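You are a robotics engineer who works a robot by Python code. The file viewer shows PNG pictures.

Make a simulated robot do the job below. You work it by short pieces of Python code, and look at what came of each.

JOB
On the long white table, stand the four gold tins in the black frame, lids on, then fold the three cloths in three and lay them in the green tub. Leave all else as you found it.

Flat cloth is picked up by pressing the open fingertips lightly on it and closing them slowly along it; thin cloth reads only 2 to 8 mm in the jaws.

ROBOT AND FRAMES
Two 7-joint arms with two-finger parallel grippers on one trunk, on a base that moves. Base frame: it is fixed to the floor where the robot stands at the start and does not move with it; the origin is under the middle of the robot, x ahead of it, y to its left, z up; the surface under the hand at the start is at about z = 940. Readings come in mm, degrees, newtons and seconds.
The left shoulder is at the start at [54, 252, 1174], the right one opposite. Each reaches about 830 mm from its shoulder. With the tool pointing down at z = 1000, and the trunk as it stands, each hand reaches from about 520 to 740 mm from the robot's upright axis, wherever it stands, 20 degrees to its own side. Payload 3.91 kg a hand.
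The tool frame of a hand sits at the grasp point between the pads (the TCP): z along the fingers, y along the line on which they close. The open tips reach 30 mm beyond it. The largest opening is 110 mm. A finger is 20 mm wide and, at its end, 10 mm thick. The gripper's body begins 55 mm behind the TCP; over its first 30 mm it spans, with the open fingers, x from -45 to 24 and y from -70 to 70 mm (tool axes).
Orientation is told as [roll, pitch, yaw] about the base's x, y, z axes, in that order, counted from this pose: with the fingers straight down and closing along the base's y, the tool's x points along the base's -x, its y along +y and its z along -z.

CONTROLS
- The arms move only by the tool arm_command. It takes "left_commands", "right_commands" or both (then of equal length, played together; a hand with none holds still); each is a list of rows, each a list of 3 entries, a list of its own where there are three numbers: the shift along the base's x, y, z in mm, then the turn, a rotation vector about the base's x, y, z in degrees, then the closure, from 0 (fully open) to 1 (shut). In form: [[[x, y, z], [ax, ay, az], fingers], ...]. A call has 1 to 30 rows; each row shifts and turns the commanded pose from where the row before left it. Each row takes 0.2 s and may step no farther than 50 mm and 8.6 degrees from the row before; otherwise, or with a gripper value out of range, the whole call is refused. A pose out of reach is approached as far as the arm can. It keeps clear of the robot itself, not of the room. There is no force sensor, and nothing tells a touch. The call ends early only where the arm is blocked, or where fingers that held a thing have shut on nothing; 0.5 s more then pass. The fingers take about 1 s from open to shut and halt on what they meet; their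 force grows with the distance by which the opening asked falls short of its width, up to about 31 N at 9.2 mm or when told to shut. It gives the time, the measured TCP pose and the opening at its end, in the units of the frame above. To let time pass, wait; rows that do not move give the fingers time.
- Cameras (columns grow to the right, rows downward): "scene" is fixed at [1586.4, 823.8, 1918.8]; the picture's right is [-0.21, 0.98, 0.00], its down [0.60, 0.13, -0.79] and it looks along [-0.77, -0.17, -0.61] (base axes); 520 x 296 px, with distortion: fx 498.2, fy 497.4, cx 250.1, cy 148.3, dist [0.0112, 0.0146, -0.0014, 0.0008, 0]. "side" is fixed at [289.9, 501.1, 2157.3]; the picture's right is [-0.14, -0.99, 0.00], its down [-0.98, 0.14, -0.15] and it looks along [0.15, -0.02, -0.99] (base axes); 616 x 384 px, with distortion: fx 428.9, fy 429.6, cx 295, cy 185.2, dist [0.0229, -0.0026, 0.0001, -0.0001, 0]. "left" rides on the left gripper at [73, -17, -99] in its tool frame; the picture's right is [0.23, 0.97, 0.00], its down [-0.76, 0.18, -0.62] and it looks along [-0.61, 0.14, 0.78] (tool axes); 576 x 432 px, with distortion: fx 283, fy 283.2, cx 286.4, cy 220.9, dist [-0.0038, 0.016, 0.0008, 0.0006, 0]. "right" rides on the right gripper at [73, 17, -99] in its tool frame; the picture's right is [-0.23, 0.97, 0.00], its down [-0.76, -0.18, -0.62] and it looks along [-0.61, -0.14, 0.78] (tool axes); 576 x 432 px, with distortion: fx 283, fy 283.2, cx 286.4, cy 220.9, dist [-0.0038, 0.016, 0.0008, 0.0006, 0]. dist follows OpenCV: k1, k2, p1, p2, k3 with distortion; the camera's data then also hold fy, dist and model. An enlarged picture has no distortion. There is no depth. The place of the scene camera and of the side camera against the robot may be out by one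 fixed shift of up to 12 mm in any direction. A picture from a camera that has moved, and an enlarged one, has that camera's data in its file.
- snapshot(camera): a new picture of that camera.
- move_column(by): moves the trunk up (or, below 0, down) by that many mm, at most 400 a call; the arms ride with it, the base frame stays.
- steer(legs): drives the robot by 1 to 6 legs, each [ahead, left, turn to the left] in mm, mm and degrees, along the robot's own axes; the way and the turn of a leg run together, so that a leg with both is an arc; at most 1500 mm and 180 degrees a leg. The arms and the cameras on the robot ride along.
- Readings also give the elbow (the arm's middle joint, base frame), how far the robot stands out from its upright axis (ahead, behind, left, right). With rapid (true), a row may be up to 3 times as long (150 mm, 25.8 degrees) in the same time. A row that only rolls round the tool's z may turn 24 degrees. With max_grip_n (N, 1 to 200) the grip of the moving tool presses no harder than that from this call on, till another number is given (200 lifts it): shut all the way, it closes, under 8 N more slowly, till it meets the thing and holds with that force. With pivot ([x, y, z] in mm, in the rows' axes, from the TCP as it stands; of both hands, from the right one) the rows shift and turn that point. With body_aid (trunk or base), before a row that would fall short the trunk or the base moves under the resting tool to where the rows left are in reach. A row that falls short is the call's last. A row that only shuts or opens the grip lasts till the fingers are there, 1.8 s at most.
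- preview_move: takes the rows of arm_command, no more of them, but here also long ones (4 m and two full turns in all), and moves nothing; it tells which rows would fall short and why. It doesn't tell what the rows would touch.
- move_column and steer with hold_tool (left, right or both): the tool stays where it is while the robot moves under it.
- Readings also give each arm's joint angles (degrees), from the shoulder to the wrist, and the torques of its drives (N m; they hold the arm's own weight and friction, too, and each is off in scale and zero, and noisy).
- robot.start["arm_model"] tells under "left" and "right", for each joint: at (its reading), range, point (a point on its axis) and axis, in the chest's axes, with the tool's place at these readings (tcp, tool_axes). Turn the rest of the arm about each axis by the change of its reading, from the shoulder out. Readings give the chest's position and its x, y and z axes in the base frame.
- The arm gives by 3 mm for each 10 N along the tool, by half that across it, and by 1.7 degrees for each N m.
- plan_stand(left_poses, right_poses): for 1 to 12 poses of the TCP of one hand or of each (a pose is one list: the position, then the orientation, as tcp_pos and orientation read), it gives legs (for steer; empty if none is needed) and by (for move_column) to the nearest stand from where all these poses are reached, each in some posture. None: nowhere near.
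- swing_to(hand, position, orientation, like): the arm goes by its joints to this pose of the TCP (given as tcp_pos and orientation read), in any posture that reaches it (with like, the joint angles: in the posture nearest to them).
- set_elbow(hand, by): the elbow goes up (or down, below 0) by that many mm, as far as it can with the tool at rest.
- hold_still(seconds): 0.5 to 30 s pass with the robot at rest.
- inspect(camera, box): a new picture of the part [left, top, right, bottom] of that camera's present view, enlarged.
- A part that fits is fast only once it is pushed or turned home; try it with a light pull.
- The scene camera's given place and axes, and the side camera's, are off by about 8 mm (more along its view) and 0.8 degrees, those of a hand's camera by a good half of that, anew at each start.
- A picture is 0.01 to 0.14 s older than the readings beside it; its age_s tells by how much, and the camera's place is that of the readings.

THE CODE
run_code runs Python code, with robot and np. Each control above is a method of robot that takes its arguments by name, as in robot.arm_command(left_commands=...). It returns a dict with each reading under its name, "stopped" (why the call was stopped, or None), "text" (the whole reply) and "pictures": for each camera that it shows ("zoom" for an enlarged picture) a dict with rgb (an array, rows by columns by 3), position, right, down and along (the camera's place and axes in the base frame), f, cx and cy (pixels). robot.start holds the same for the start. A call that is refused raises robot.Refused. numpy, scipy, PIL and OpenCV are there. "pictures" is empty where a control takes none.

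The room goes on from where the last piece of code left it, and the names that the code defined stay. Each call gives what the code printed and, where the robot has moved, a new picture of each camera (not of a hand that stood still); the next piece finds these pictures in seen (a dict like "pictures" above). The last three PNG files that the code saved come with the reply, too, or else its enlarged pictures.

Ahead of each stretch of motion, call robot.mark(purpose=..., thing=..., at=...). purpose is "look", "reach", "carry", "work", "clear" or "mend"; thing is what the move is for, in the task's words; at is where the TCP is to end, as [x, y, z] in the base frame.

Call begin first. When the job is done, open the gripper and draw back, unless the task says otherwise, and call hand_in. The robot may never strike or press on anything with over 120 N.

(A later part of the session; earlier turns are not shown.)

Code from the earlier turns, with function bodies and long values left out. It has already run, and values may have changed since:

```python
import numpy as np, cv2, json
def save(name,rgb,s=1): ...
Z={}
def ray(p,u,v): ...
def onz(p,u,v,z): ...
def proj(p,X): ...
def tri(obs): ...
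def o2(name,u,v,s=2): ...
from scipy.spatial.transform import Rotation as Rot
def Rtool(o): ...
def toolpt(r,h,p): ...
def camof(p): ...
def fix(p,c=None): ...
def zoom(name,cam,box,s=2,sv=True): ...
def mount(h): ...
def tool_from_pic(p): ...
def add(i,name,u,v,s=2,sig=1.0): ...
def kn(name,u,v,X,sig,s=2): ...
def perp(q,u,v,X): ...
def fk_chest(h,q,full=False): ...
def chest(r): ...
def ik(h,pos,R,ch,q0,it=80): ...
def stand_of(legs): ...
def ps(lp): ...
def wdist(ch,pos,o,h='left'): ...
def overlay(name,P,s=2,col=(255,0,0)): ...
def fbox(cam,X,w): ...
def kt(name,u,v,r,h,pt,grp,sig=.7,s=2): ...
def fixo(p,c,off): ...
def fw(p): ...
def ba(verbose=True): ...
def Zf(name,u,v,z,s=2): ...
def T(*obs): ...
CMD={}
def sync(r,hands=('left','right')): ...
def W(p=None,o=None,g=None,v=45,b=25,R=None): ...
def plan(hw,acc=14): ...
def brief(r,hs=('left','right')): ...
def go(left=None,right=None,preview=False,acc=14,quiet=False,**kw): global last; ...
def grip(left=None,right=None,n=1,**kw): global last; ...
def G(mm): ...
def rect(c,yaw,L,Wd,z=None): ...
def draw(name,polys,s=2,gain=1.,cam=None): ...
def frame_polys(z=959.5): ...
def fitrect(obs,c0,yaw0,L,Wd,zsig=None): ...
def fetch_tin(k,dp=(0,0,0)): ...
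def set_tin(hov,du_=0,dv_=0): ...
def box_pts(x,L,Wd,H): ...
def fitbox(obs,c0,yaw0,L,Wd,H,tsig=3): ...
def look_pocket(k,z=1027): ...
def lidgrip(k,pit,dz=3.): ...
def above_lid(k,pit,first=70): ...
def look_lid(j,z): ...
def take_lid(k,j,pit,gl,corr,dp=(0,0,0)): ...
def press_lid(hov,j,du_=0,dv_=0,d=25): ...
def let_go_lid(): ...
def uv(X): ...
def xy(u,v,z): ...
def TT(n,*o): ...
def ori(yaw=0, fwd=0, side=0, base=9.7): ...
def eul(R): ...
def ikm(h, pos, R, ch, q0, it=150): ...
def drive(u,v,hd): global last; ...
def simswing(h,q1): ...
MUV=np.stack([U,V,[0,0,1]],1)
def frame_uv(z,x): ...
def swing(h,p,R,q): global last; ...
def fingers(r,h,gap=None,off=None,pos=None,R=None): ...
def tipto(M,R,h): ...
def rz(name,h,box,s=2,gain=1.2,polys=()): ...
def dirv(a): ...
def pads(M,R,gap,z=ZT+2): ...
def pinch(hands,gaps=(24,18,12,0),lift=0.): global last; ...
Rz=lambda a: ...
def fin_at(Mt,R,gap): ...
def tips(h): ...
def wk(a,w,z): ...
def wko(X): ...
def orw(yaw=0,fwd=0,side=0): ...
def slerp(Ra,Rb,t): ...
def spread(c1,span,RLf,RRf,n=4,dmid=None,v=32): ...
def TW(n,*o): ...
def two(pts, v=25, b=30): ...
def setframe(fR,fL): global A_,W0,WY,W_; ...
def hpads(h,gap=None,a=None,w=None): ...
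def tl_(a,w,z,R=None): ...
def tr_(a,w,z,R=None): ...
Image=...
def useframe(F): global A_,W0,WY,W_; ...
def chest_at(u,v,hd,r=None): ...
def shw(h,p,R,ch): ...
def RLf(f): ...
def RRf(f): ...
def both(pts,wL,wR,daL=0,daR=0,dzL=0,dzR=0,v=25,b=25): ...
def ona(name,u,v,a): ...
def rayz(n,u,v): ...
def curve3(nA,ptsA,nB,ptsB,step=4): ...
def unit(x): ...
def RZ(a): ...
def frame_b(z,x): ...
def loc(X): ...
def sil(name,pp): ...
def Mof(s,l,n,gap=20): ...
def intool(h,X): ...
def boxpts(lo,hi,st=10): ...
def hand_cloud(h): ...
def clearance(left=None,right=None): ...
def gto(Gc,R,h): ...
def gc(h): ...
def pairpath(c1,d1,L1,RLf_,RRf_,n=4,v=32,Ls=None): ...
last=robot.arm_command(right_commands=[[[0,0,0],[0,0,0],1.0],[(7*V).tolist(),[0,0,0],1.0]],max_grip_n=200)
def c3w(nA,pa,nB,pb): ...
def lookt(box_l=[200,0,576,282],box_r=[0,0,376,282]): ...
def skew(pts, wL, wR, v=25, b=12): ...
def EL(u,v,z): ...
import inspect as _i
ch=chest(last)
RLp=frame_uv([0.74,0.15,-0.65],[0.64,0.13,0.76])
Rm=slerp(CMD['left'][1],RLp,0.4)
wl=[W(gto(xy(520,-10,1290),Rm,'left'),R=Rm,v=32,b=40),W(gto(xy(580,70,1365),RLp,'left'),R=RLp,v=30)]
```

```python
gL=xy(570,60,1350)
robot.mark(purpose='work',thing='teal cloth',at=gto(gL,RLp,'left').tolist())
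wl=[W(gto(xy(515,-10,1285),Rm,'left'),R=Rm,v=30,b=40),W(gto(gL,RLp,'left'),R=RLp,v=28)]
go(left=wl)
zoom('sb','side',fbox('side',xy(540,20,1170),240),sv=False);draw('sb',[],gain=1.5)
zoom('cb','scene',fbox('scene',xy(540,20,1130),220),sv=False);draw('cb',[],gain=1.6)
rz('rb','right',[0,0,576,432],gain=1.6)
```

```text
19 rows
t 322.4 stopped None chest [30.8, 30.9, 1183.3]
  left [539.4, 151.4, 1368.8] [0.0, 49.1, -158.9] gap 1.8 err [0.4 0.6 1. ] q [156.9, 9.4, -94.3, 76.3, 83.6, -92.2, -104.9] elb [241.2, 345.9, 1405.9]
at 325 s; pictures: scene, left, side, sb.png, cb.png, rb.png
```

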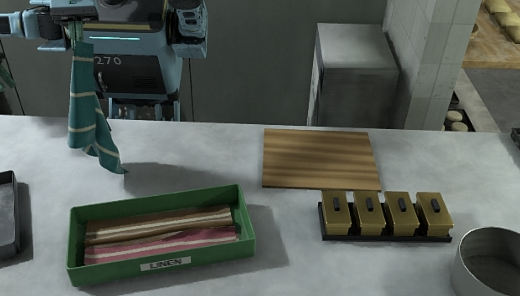

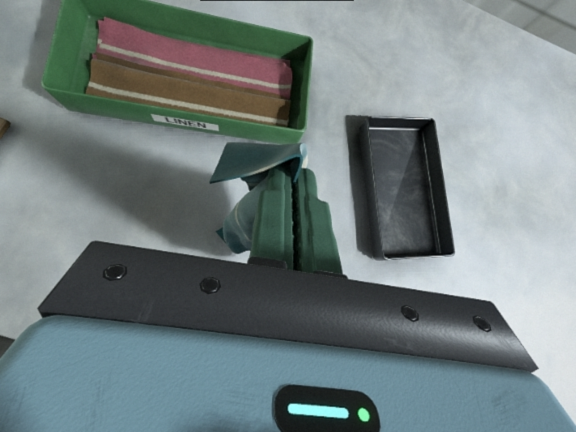

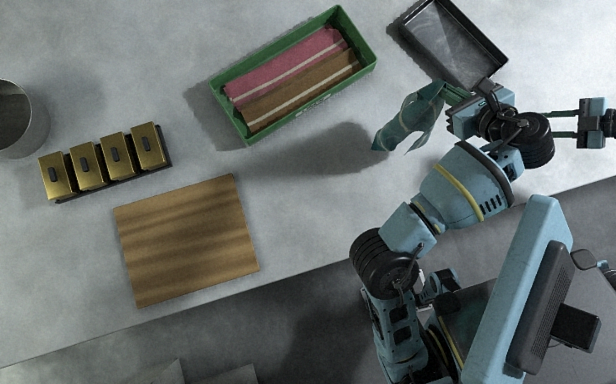

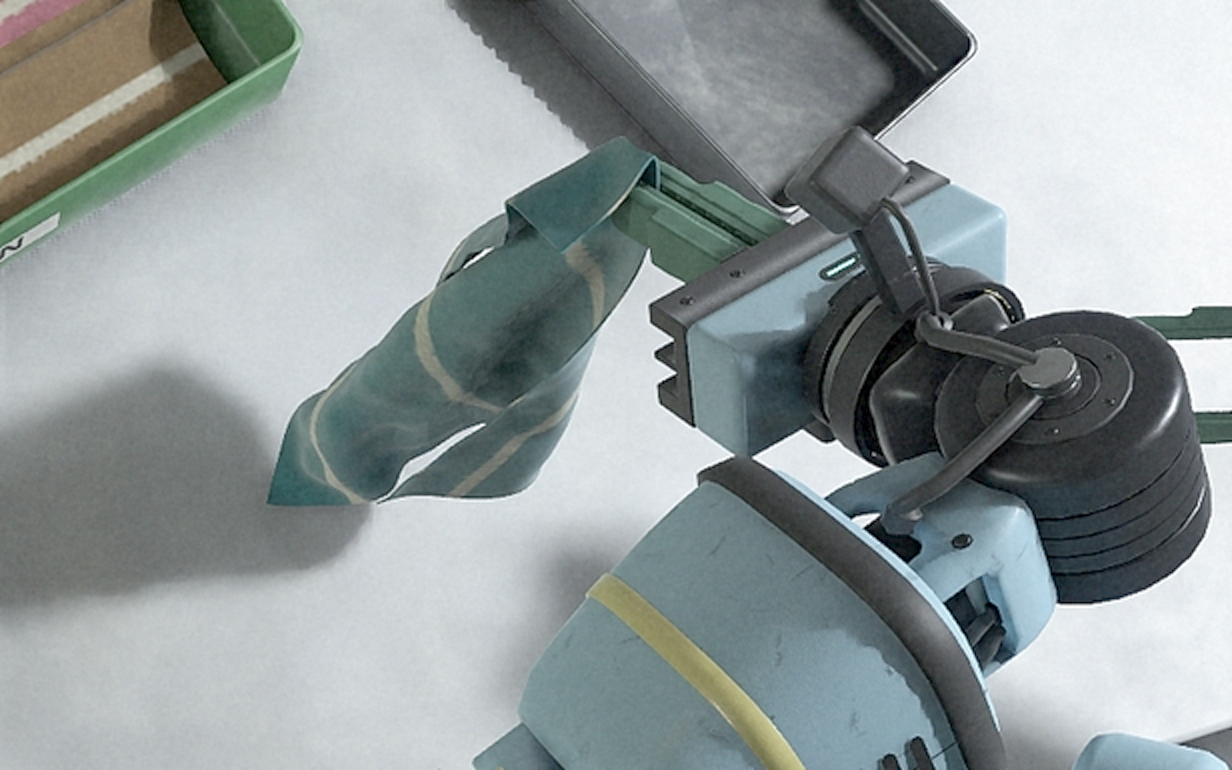

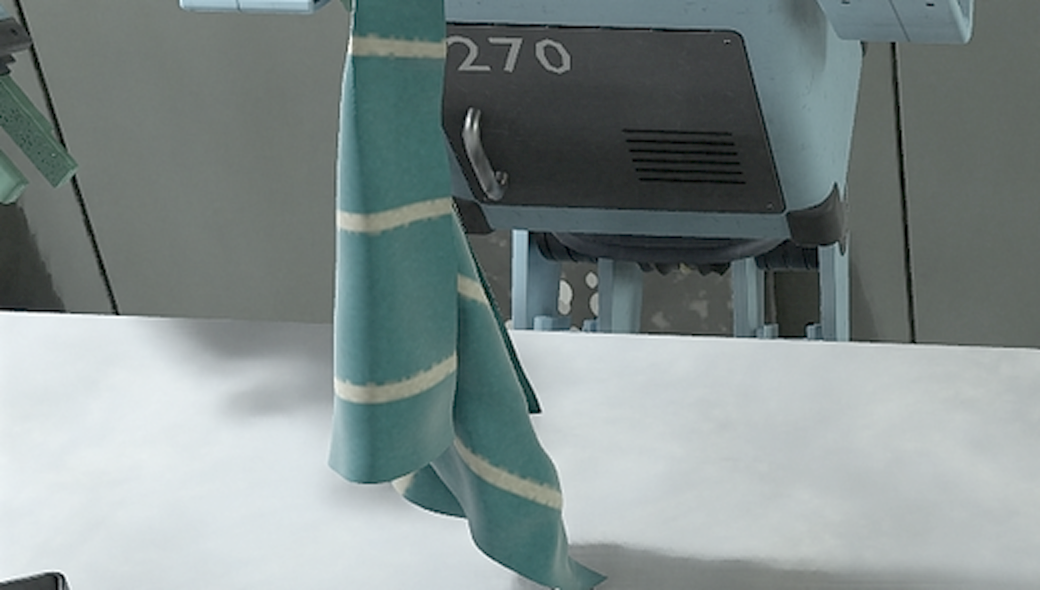

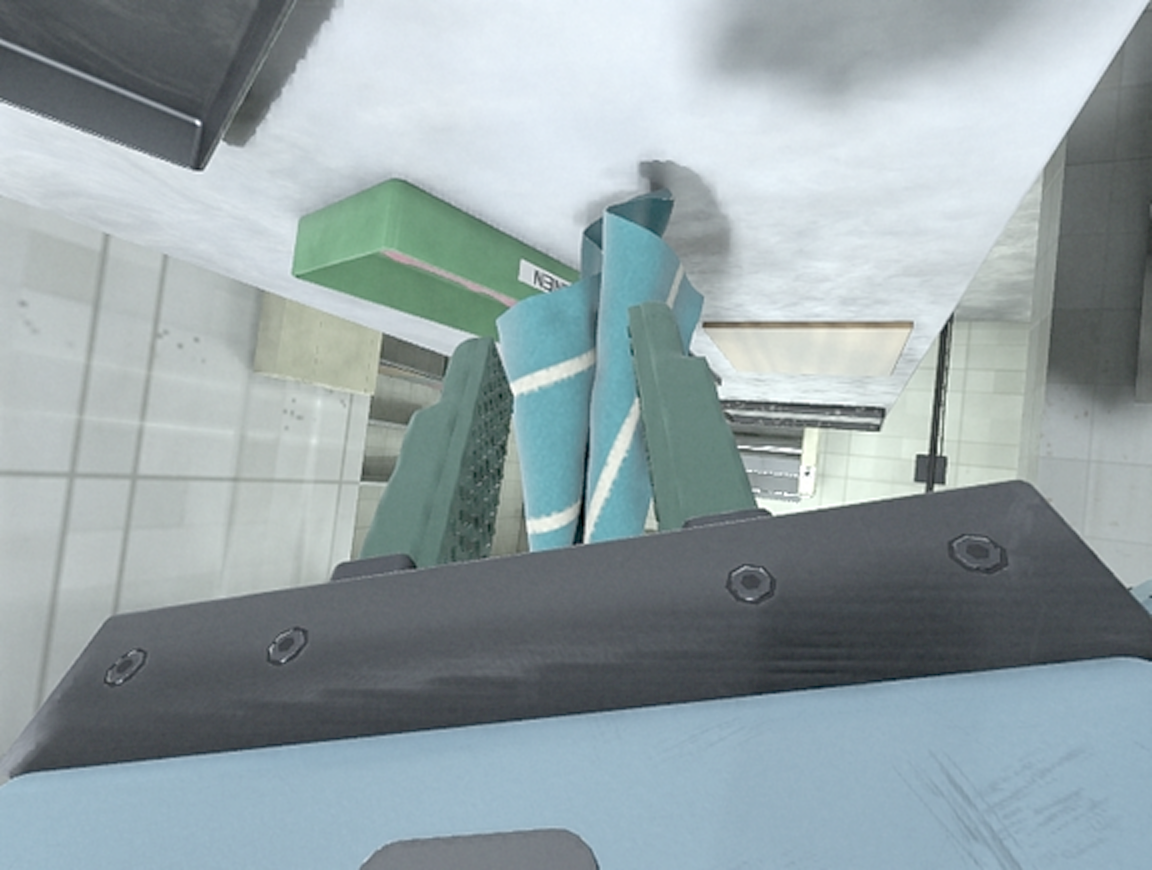

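```python
zoom('s2','side',[365,75,461,165],sv=False);draw('s2',[],gain=1.8,s=3)
zoom('c2','scene',[50,35,150,185],sv=False);draw('c2',[],gain=1.8,s=3)
rz('lb','left',[180,110,360,280],gain=2.0)
B=TT('B',('sb',378,501),('cb',541,411))
C=TT('C',('sb',268,503),('cb',606,578))
o=curve3('cb',[(456,205),(475,250),(495,300),(515,350),(530,385)],'sb',[(650,245),(628,290),(598,335),(560,372),(490,422),(440,462),(405,485),(378,501)])
print([ (j['range']) for j in robot.start['arm_model']['left']['joints']] if 'joints' in robot.start['arm_model']['left'] else robot.start['arm_model']['left'])
print(Z['s2']['rgb'].shape,Z['c2']['rgb'].shape)
```

```text
B [ 516.5  195.5 1046.1] uv [ 542.1  105.7 1046.1] [3.0, 3.0]
C [544.6 231.8 939.2] uv [575.9 136.8 939.2] [0.0, 0.0]
(456, 205) [([543.1, 75.4, 1197.6], [525.0, 397.0], 0.6)]
(475, 250) [([543.0, 81.5, 1166.3], [493.0, 420.0], 0.4)]
(495, 300) [([542.3, 87.1, 1130.2], [461.0, 445.0], 0.5)]
(515, 350) [([541.8, 93.4, 1093.1], [429.0, 469.0], 0.3)]
(530, 385) [([542.2, 98.8, 1066.9], [406.0, 484.0], 0.2)]
{'at': [25.58, 113.81, 11.23, 112.35, 117.0, -92.72, 24.89], 'range': [[-66.0, 170.0], [-23.0, 147.0], [-147.0, 147.0], [2.0, 144.0], [-164.0, 164.0], [-115.0, 115.0], [-172.0, 172.0]], 'point': [[20.0, 182.0, 0.0], [20.0, 252.0, 0.0], [2.6, 343.3, 36.4], [-13.8, 554.1, 138.7], [70.6, 537.3, 195.0], [240.5, 449.4, 278.9], [262.3, 449.5, 228.4]], 'axis': [[0.0, -1.0, 0.0], [0.902, 0.0, 0.4317], [0.1743, -0.9149, -0.3641], [0.5631, 0.3959, -0.7254], [-0.8134, 0.4206, -0.4018], [-0.3857, -0.9071, -0.1687], [-0.3964, -0.0022, 0.9181]], 'slides': [False, False, False, False, False, False, False], 'tcp': [315.8, 449.8, 104.5], 'tool_axes': [[-0.9181, 0.0001, -0.3964], [-0.0007, 1.0, 0.0021], [0.3964, 0.0022, -0.9181]]}
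(385, 616, 3) (295, 520, 3)
at 326 s; pictures: s2.png, c2.png, lb.png
```

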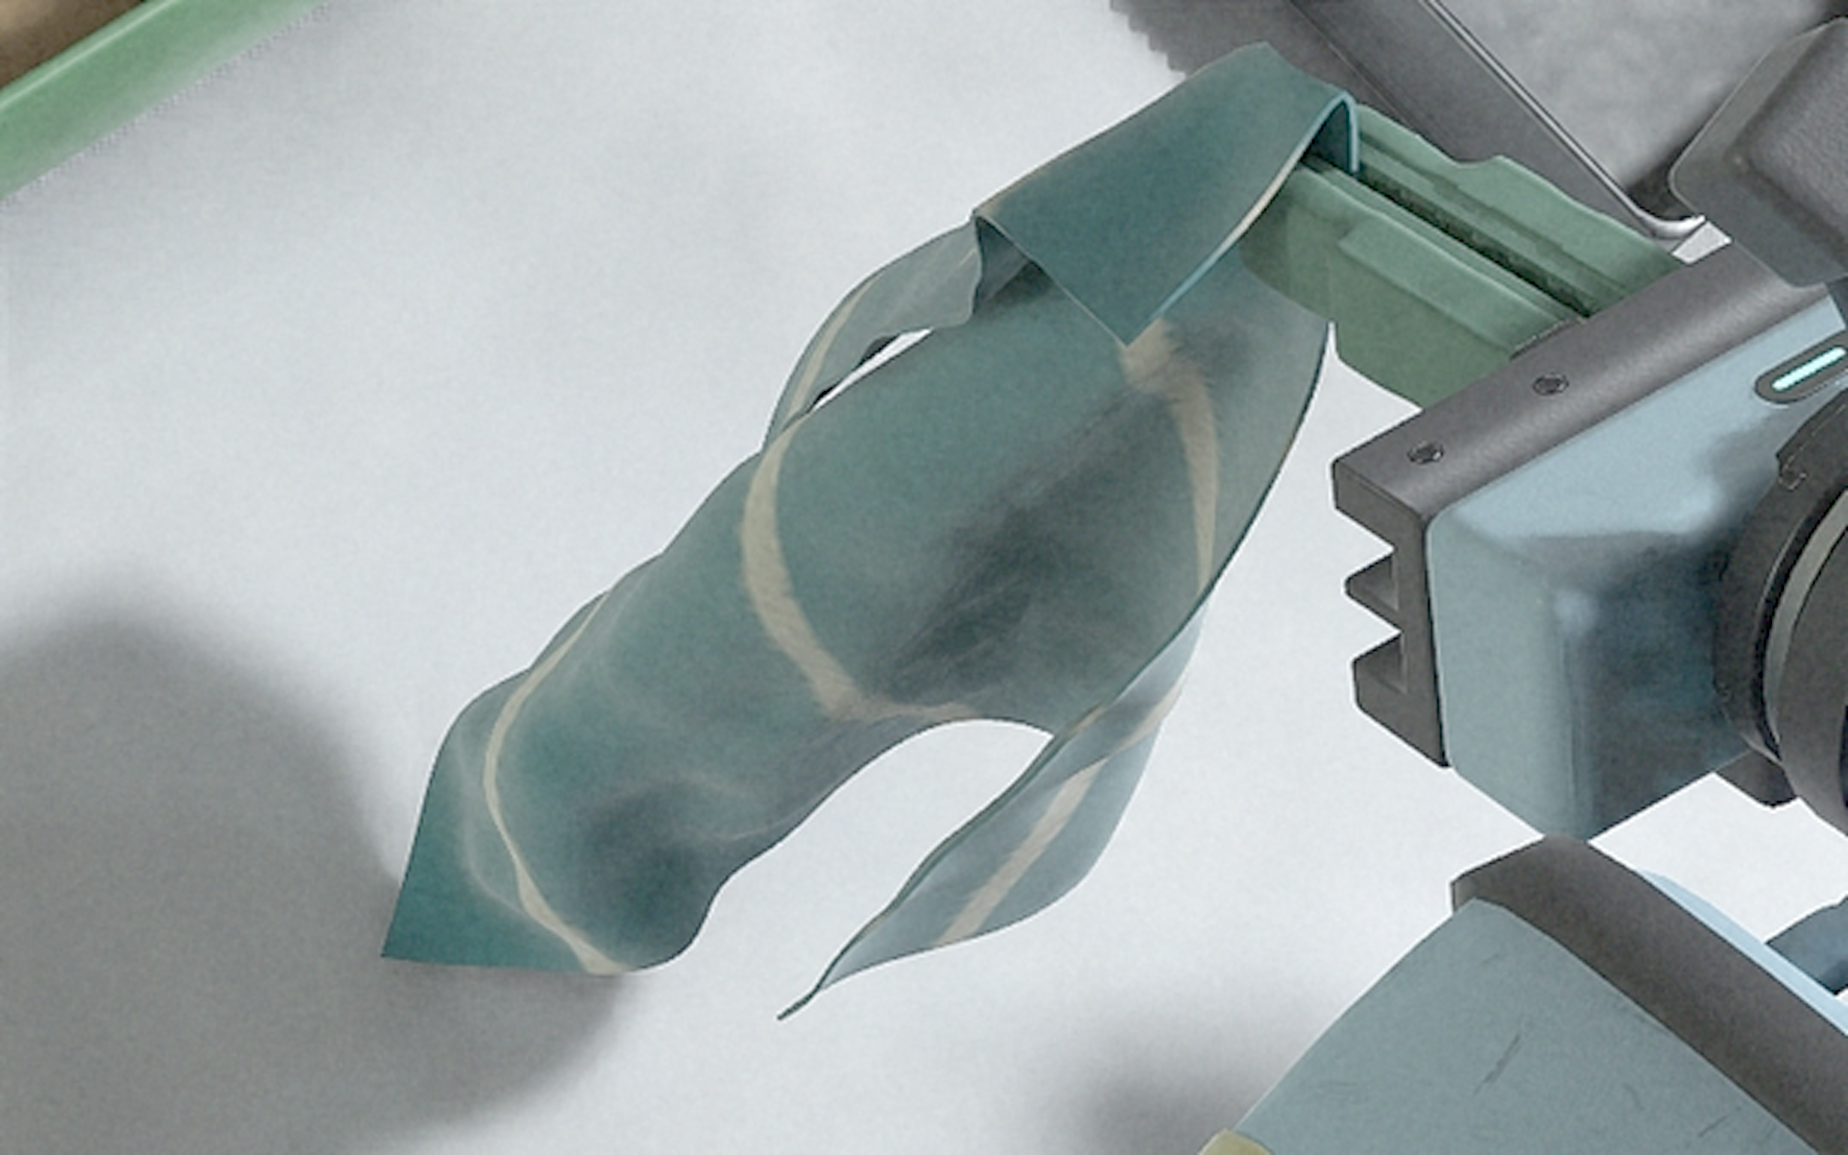

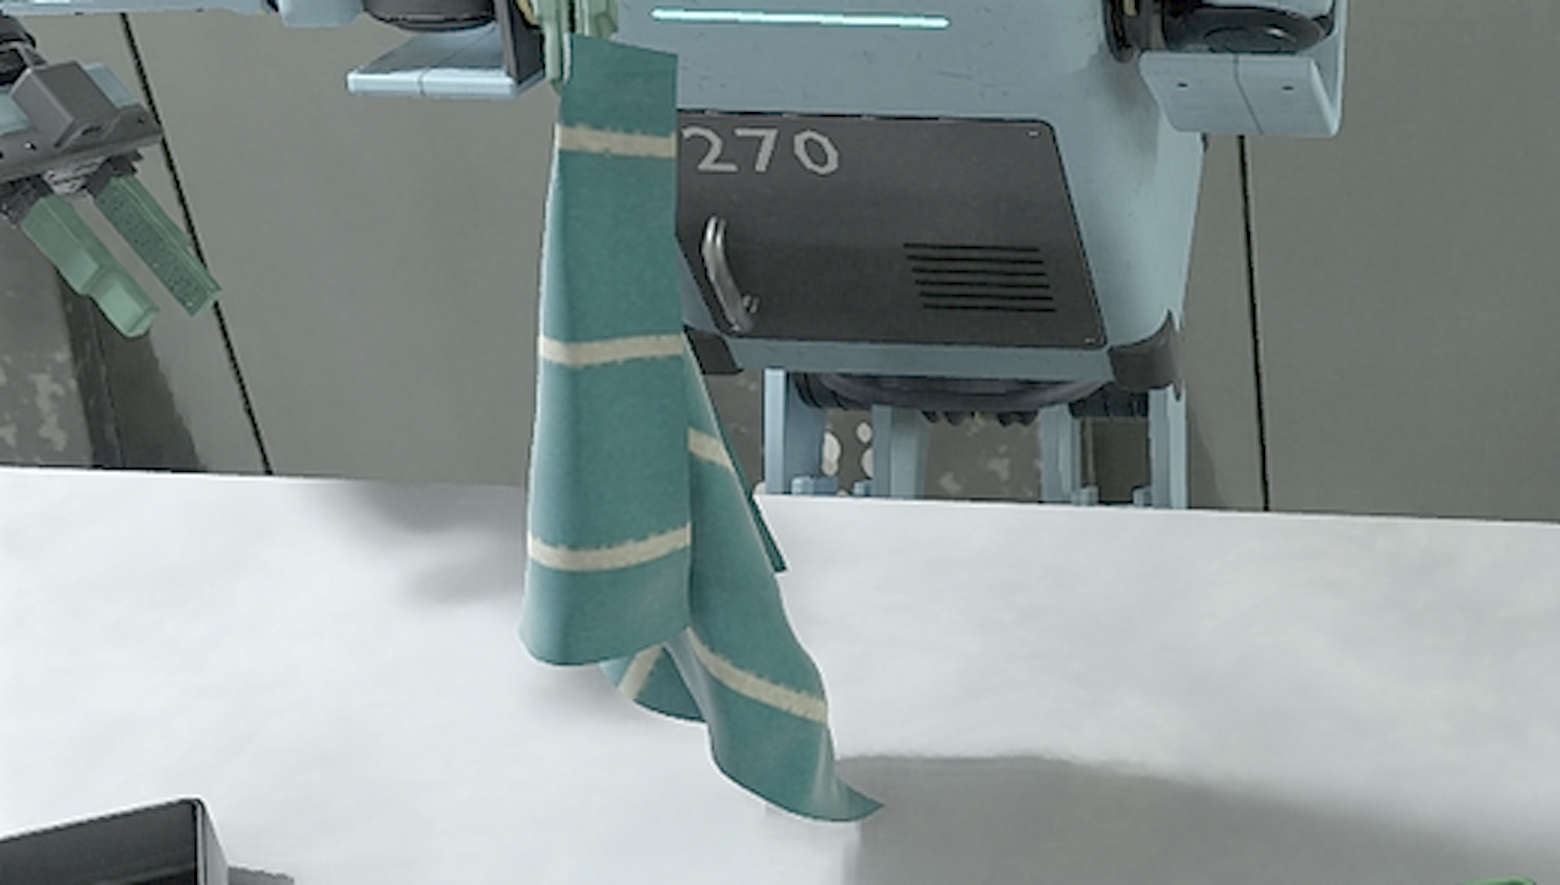

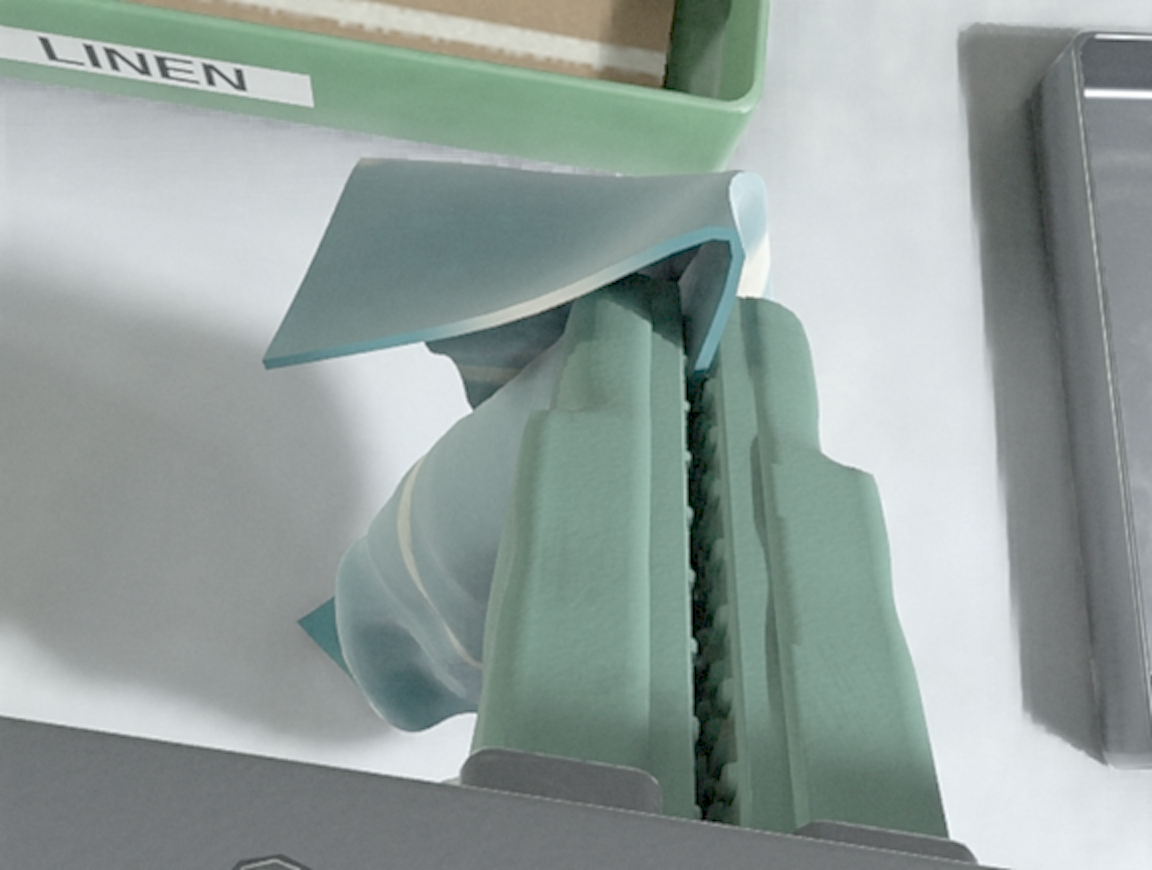

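```python
ch=chest(last)
def hz(az,dn=0,up=True):
    a,d=np.radians([az,dn]);z=[np.cos(a)*np.cos(d),np.sin(a)*np.cos(d),-np.sin(d)]
    return frame_uv(z,[0,0,1 if up else -1])
for g_,az in [((620,200,1365),30),((640,200,1365),35),((640,250,1365),45),((650,150,1365),30)]:
    R_=hz(az,-3);print('L',g_,az,shw('left',gto(xy(*g_),R_,'left'),R_,ch))
for g_,az in [((600,190,1150),10),((600,190,1150),-15),((600,190,1150),35),((520,130,1170),30),((500,80,1170),40)]:
    R_=hz(az,20,False);print('R',g_,az,shw('right',gto(xy(*g_),R_,'right'),R_,ch))
print(last['right_elbow'] if 'right_elbow' in last else [k for k in last.keys()])
```

```text
L (620, 200, 1365) 30 ([143, 24, -95, 99, 24, -104, -94], np.float64(0.0), [262, 434, 1330])
L (640, 200, 1365) 35 ([142, 19, -98, 90, 24, -105, -93], np.float64(0.0), [274, 411, 1332])
L (640, 250, 1365) 45 ([145, 20, -104, 87, 27, -108, -91], np.float64(0.0), [265, 415, 1342])
L (650, 150, 1365) 30 ([140, 14, -95, 86, 22, -102, -95], np.float64(0.0), [289, 383, 1325])
R (600, 190, 1150) 10 ([118, -8, -88, 83, 25, -82, 85], np.float64(0.0), [398, -87, 1206])
R (600, 190, 1150) -15 ([122, -22, -93, 59, 31, -97, 94], np.float64(32.2), [355, -16, 1222])
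R (600, 190, 1150) 35 ([110, 4, -80, 91, 29, -59, 64], np.float64(0.0), [419, -156, 1168])
R (520, 130, 1170) 30 ([117, 13, -82, 115, 30, -76, 77], np.float64(0.0), [423, -206, 1202])
R (500, 80, 1170) 40 ([112, 26, -77, 125, 35, -65, 67], np.float64(0.0), [417, -284, 1179])
[249.9, -507.2, 1204.0]
at 326 s; pictures: none, as the robot has not moved
```

```python
RLq=hz(28,-3);gL=xy(635,160,1368)
RRq=hz(38,22,False);gR=xy(490,50,1165)
wl=[W(gto(gL,RLq,'left'),R=RLq,v=12)]
wr=[W(gto(gR,RRq,'right'),R=RRq,g=G(40),v=25)]
go(left=wl,right=wr,preview=True);clearance(wl,wr)
robot.mark(purpose='reach',thing='teal cloth',at=gto(gR,RRq,'right').tolist())
go(left=wl,right=wr)
last=robot.hold_still(seconds=2.0)
zoom('sb','side',fbox('side',xy(600,150,1170),240),sv=False);draw('sb',[],gain=1.5)
zoom('cb','scene',fbox('scene',xy(600,150,1150),280),sv=False);draw('cb',[],gain=1.6)
rz('rb','right',[0,0,576,432],gain=1.6)
```

```text
24 rows: every row is in reach
clear [259, 254, 248, 242, 236, 230, 223, 216, 209, 203, 196, 190, 185, 177, 168, 157, 146, 135, 123, 112, 102, 92, 82, 73, 65] 
zmin 1106 grip dist [346, 341, 337, 333, 328, 324, 320, 316, 312, 309, 305, 302, 299, 296, 293, 290, 287, 285, 282, 280, 278, 276, 275, 273, 272]
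24 rows
t 331.7 stopped None chest [31.3, 31.1, 1182.7]
  left [584.7, 253.6, 1373.4] [-175.1, 86.8, 42.3] gap 1.8 err [0.1 0.  1.6] q [156.2, 14.5, -113.6, 92.2, 39.3, -93.6, -81.2] elb [243.0, 378.9, 1392.0]
  right [460.0, 114.8, 1172.0] [0.6, -68.1, 47.1] gap 38.8 err [-1.2 -1.5  1. ] q [120.2, 32.2, -83.7, 129.7, 38.0, -63.9, 74.2] elb [406.3, -316.1, 1217.0]
at 334 s; pictures: scene, right, left, side, sb.png, cb.png, rb.png
```

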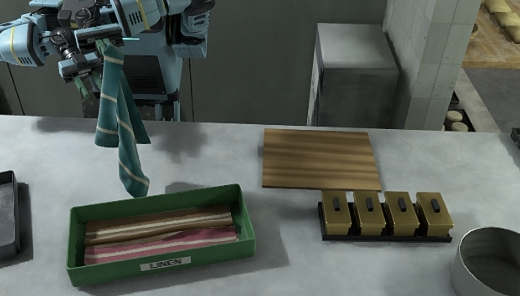

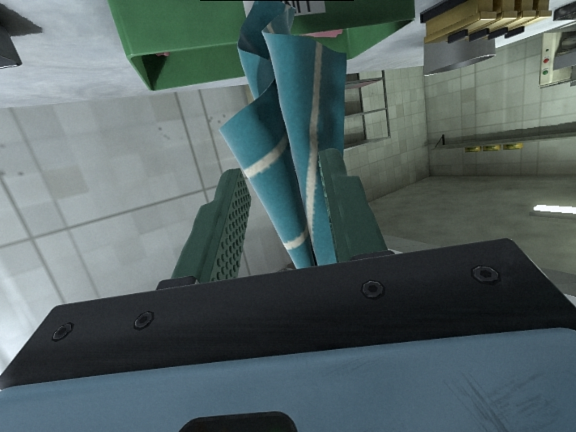

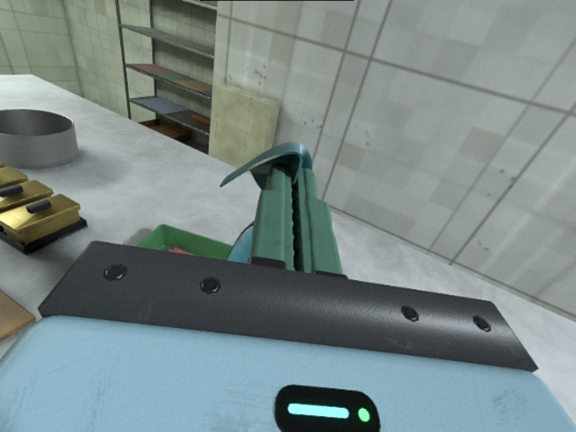

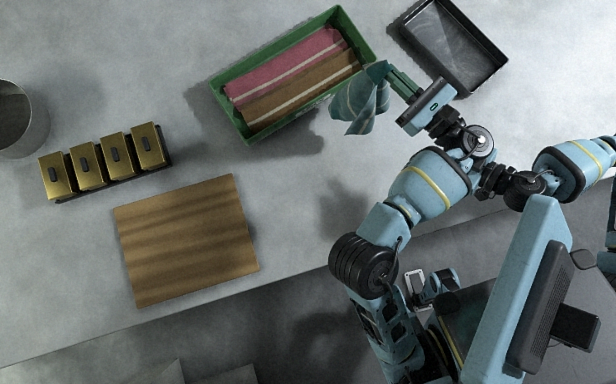

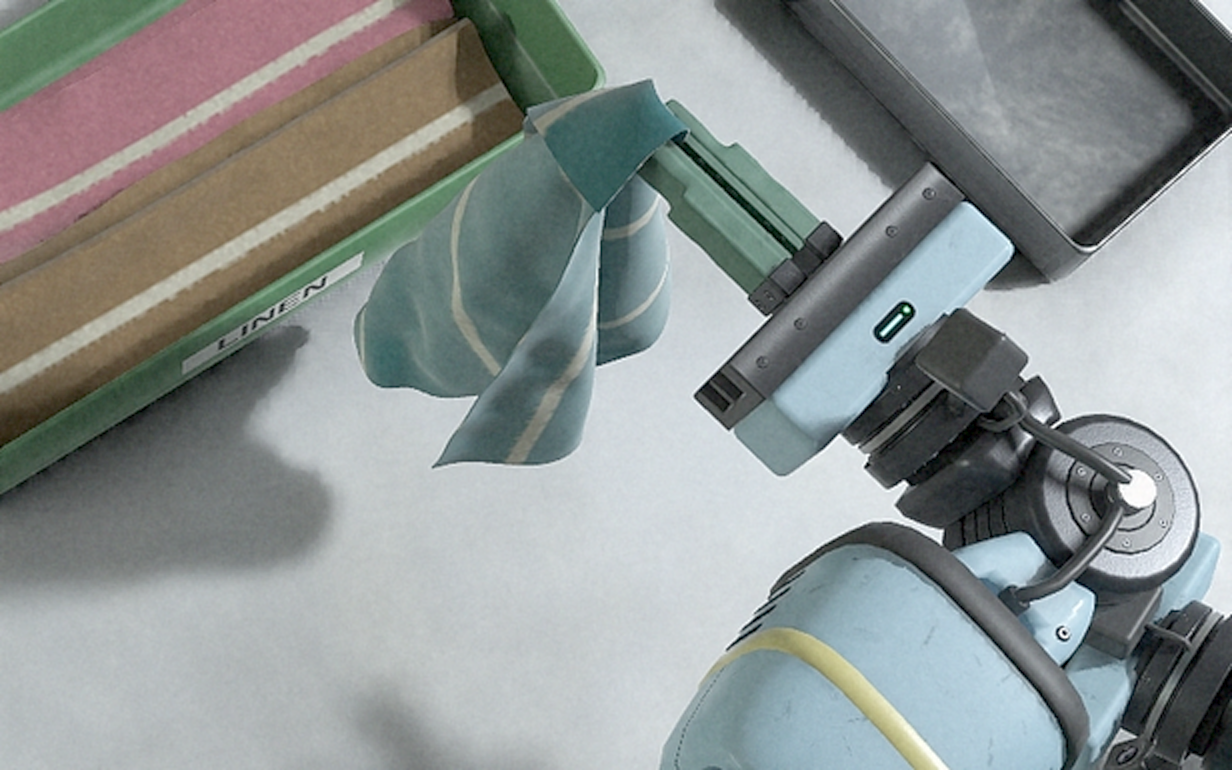

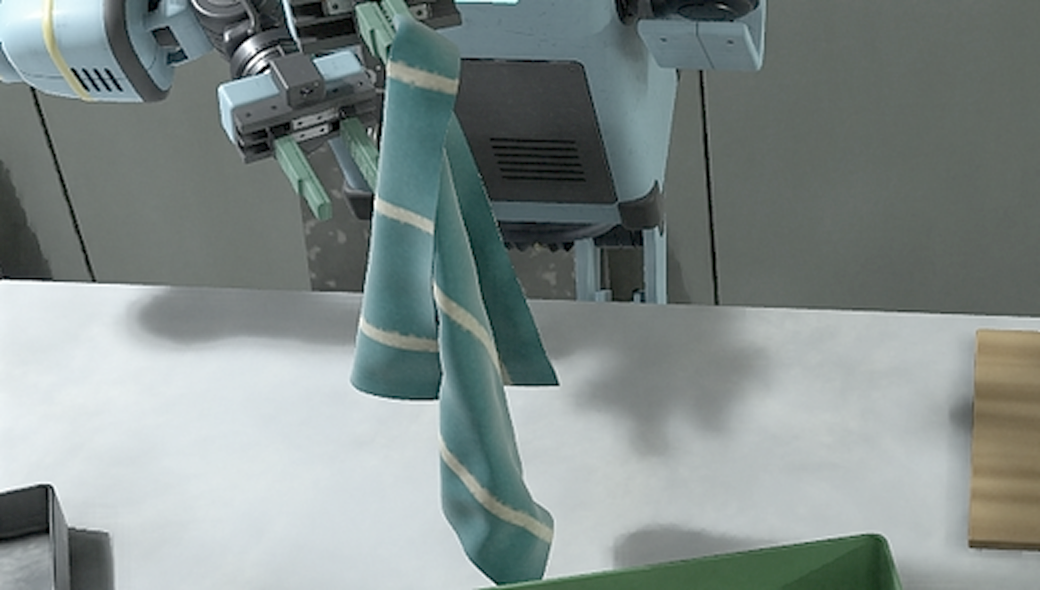

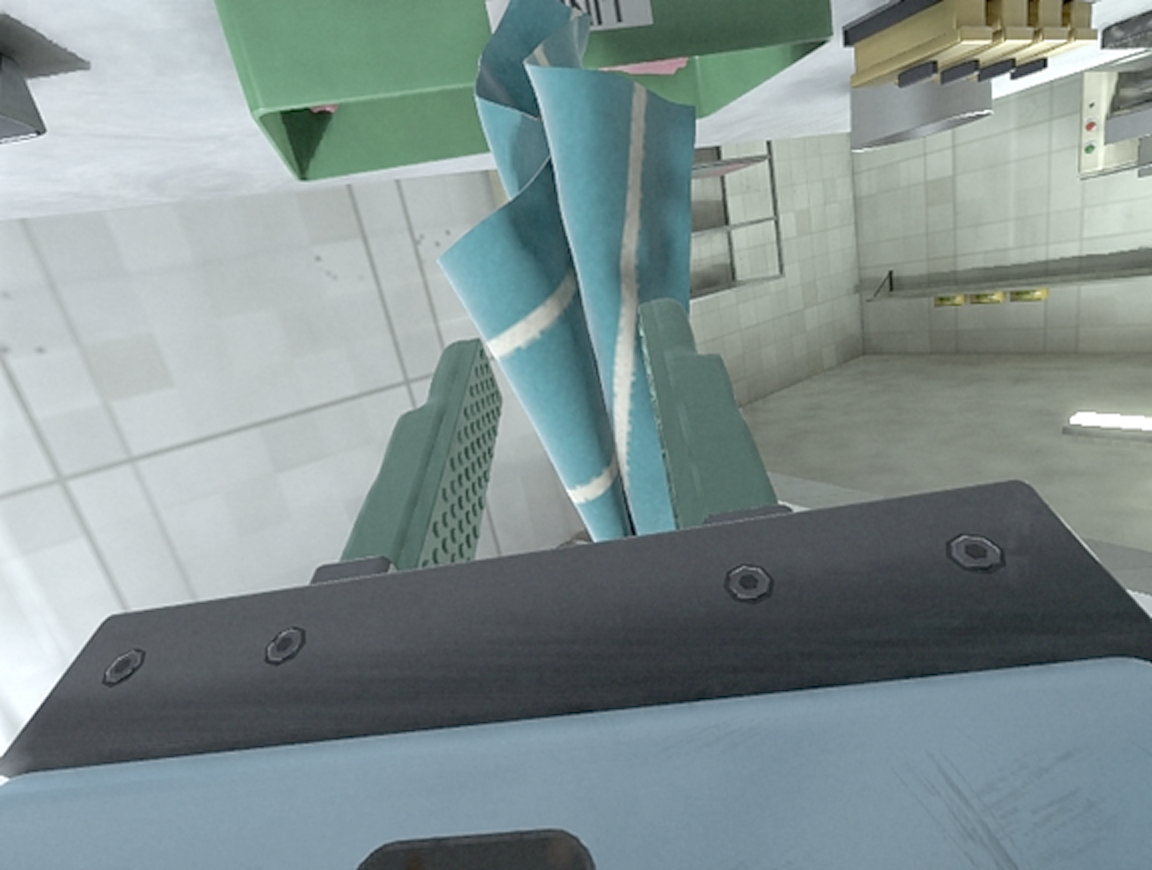

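```python
ch=chest(last)
def rollR(z,az):
    a=np.radians(az);z=unit(np.array(z,float));h=np.array([np.cos(a),np.sin(a),0]);x=h.copy();x[2]=-(h@z)/z[2]
    return frame_uv(z,x)
seq=[(xy(630,150,1370),frame_uv([0.85,0.25,-0.46],[0.25,0.6,0.76])),
     (xy(625,135,1370),rollR([0.7,0.05,-0.71],95)),
     (xy(620,120,1370),rollR([0.63,-0.05,-0.77],140)),
     (xy(620,110,1370),rollR([0.6,-0.1,-0.79],185))]
Rp=CMD['left'][1]
for g_,R_ in seq:
    print(shw('left',gto(g_,R_,'left'),R_,ch),round(np.degrees(Rot.from_matrix(R_@Rp.T).magnitude())),(MUV.T@R_).round(2).T.tolist());Rp=R_
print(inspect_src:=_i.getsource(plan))
```

```text
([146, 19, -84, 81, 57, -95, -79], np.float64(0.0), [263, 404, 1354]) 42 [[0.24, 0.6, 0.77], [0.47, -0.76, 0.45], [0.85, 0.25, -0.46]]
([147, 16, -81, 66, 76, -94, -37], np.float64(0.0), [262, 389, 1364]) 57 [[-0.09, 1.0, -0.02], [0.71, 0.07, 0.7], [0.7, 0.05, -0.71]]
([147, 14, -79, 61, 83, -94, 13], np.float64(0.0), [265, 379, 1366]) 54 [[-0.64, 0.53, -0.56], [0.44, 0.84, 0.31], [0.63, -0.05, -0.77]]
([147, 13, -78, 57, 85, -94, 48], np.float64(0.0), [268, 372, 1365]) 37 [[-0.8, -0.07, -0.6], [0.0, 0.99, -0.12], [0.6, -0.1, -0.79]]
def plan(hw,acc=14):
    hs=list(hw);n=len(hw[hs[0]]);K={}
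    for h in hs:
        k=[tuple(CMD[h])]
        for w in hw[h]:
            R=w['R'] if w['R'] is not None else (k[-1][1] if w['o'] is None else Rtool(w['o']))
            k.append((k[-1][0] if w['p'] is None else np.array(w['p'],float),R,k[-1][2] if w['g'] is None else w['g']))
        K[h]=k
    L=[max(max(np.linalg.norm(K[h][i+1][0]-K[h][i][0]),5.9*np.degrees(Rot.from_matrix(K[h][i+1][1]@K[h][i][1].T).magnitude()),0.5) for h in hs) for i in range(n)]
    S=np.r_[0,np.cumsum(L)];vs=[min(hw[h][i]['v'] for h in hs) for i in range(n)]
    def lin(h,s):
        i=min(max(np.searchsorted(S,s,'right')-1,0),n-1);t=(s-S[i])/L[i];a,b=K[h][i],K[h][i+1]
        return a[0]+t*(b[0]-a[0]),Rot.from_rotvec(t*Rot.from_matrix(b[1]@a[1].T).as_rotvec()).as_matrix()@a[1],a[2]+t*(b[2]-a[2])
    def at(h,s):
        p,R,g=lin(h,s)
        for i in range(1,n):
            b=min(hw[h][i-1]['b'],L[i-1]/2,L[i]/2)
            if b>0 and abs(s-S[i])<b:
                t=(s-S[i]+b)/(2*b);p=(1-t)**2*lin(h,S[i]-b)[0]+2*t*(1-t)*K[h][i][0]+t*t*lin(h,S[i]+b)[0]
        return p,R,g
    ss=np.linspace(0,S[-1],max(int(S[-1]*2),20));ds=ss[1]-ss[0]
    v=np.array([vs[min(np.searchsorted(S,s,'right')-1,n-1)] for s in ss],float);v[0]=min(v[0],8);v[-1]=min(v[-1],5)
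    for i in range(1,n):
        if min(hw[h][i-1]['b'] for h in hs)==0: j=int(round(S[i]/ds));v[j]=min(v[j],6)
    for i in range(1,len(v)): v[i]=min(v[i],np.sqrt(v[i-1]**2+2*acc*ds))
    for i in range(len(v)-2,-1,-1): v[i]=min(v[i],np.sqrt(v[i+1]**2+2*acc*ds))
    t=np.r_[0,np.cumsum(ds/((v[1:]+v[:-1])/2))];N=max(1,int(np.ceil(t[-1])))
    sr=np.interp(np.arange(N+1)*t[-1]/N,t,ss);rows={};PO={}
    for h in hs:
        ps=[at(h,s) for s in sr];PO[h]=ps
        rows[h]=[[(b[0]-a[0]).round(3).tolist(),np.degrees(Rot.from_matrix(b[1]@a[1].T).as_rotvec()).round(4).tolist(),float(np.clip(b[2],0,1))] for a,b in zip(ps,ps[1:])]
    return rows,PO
at 334 s; pictures: none, as the robot has not moved
```

```python
RLr=rollR([0.61,-0.08,-0.78],165);gL=xy(622,115,1372)
wl=[W(gto(g_,R_,'left'),R=R_,v=38,b=40) for g_,R_ in seq[:2]]+[W(gto(gL,RLr,'left'),R=RLr,v=30)]
clearance(wl,None)
robot.mark(purpose='work',thing='teal cloth',at=gto(gL,RLr,'left').tolist())
go(left=wl)
last=robot.hold_still(seconds=2.0)
zoom('sb','side',fbox('side',xy(600,110,1170),240),sv=False);draw('sb',[],gain=1.5)
zoom('cb','scene',fbox('scene',xy(600,110,1150),280),sv=False);draw('cb',[],gain=1.6)
rz('rb','right',[0,0,576,432],gain=1.6)
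```

```text
clear [65, 73, 87, 108, 129, 149, 166, 175, 181, 186, 191, 188, 186, 184, 182, 182, 182, 183, 184, 186, 188, 189, 188, 187, 187, 188, 189, 191, 193, 187, 183, 180, 178] 
zmin 1106 grip dist [272, 272, 271, 271, 270, 269, 268, 267, 267, 266, 265, 264, 263, 262, 261, 260, 260, 259, 259, 258, 258, 257, 257, 256, 256, 255, 255, 255, 254, 254, 254, 254, 253]
32 rows
t 341.8 stopped None chest [31.0, 31.0, 1183.0]
  left [582.5, 217.5, 1393.2] [4.6, -37.7, -5.1] gap 1.8 err [-0.3 -1.3  0.7] q [144.5, 12.0, -72.5, 56.9, 79.2, -97.2, 31.8] elb [275.2, 368.9, 1357.0]
at 344 s; pictures: scene, left, side, sb.png, cb.png, rb.png
```

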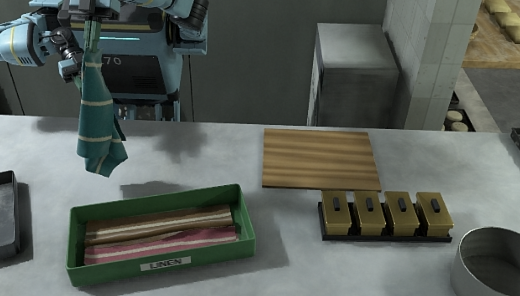

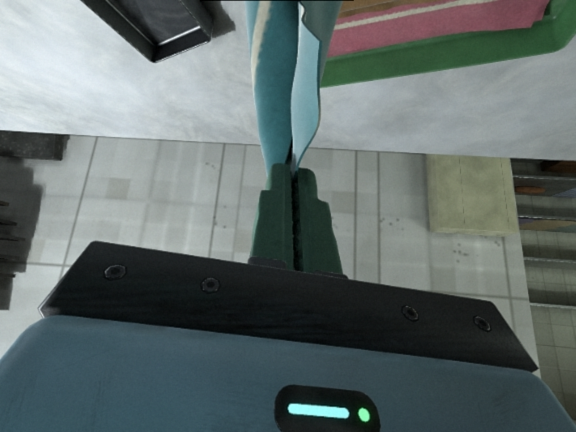

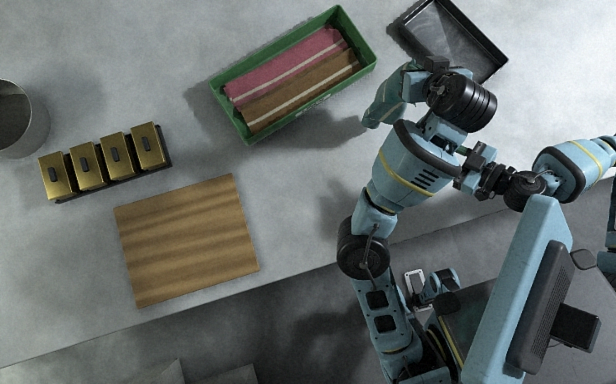

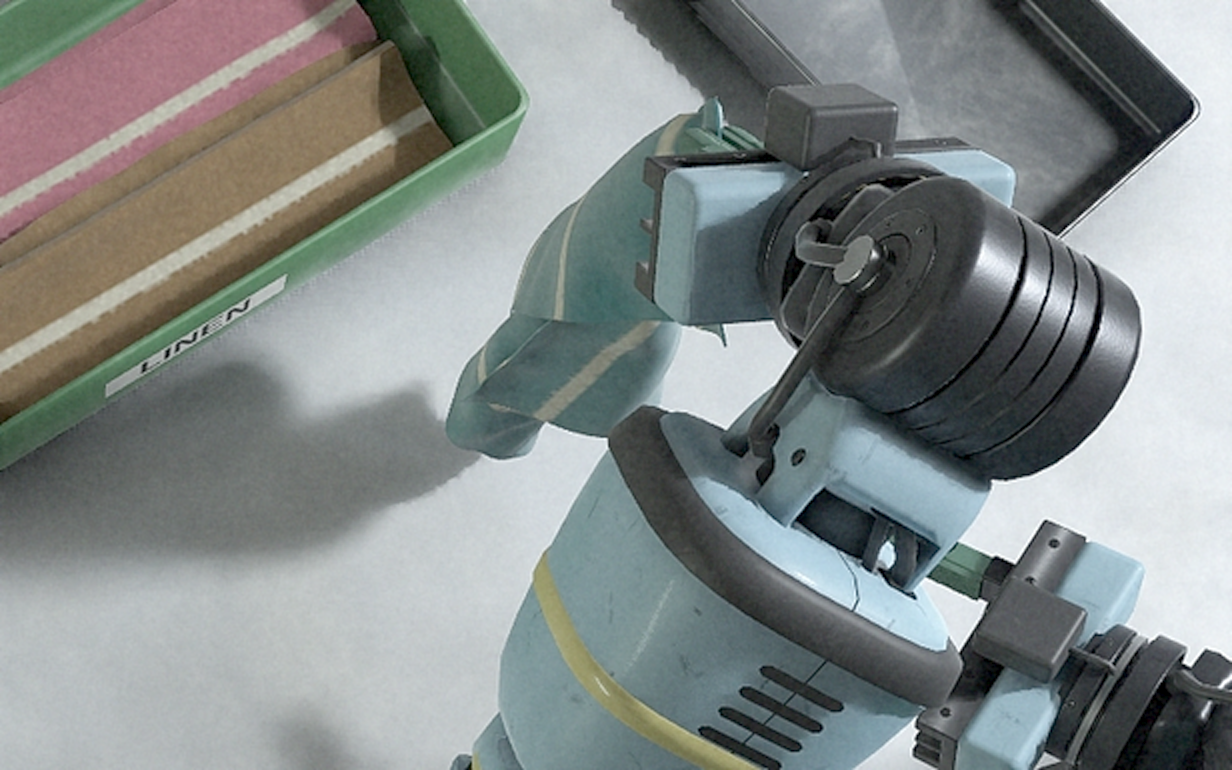

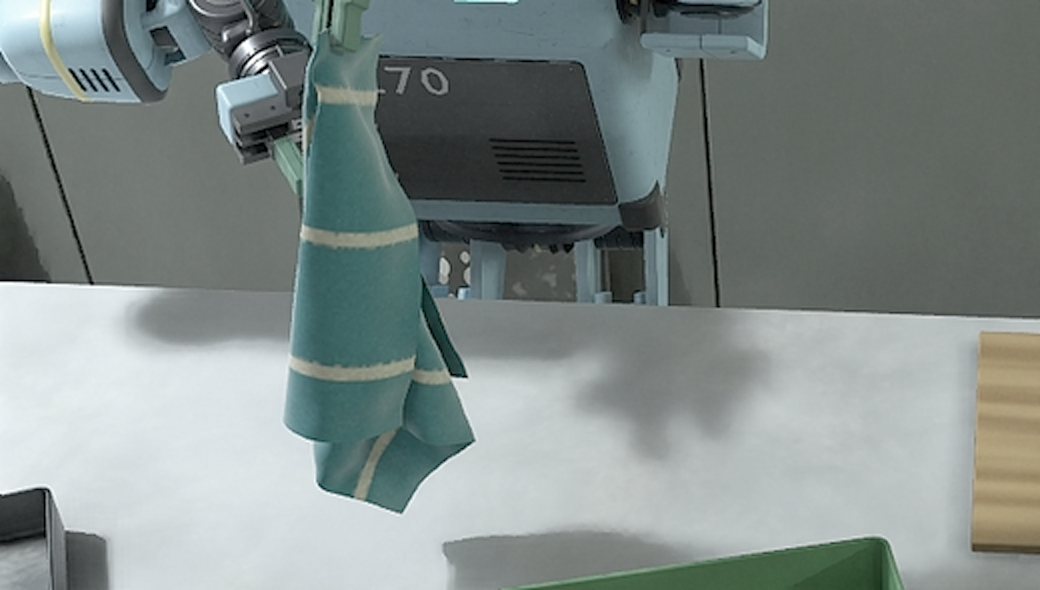

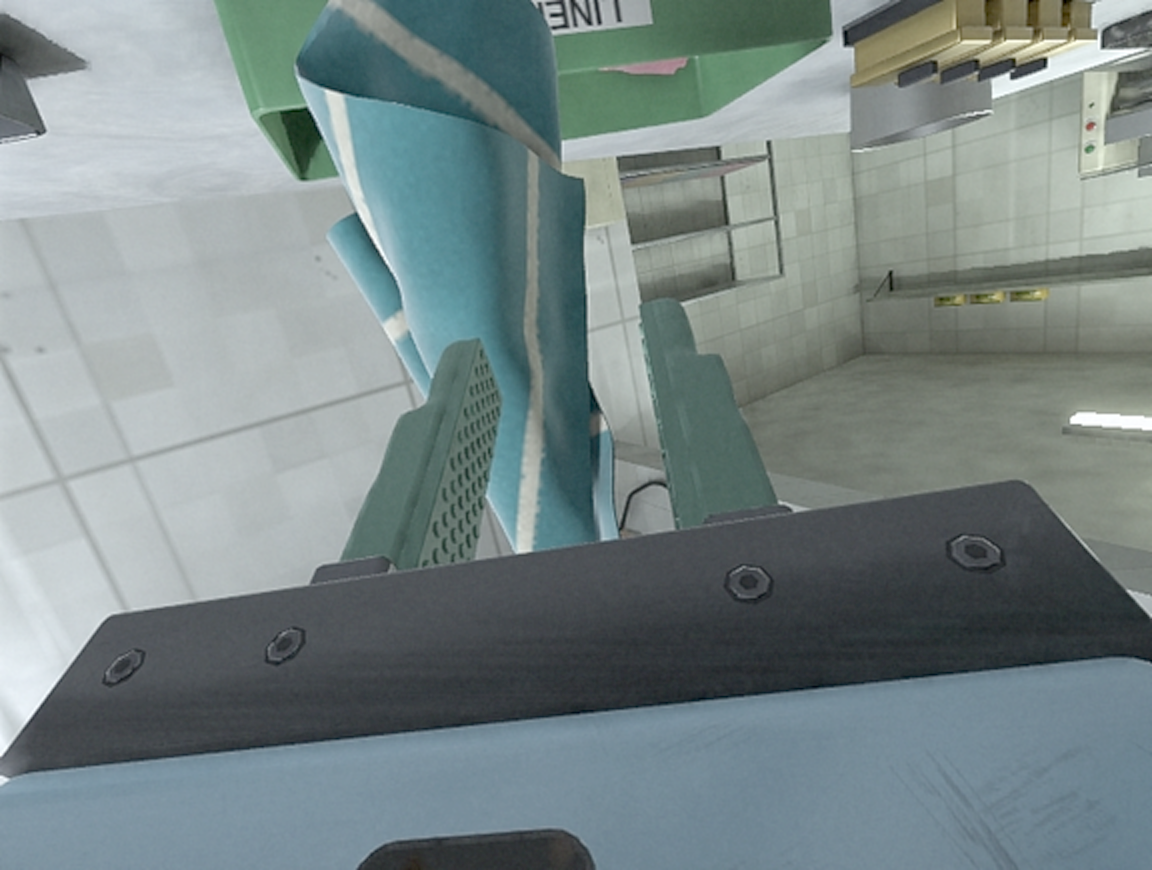

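```python
rz('r1','right',[100,0,400,290],gain=1.6,s=1)
last=robot.hold_still(seconds=1.5)
zoom('sb','side',fbox('side',xy(600,110,1170),160),sv=False);draw('sb',[],gain=1.5)
zoom('cb','scene',fbox('scene',xy(600,110,1190),320),sv=False);draw('cb',[],gain=1.6)
rz('rb','right',[100,0,400,290],gain=1.6)
rz('lb','left',[180,0,420,200],gain=1.8)
a=np.array(Image.open('r1.png'));b=np.array(Image.open('rb.png').resize(a.shape[1::-1]));c=np.array(Image.open('lb.png').resize(a.shape[1::-1]))
Image.fromarray(np.hstack([a,b,c])).save('cmp.png');draw('sb',[],gain=1.5);draw('cb',[],gain=1.6)
```

```text
at 346 s; pictures: scene, side, cmp.png, sb.png, cb.png
```

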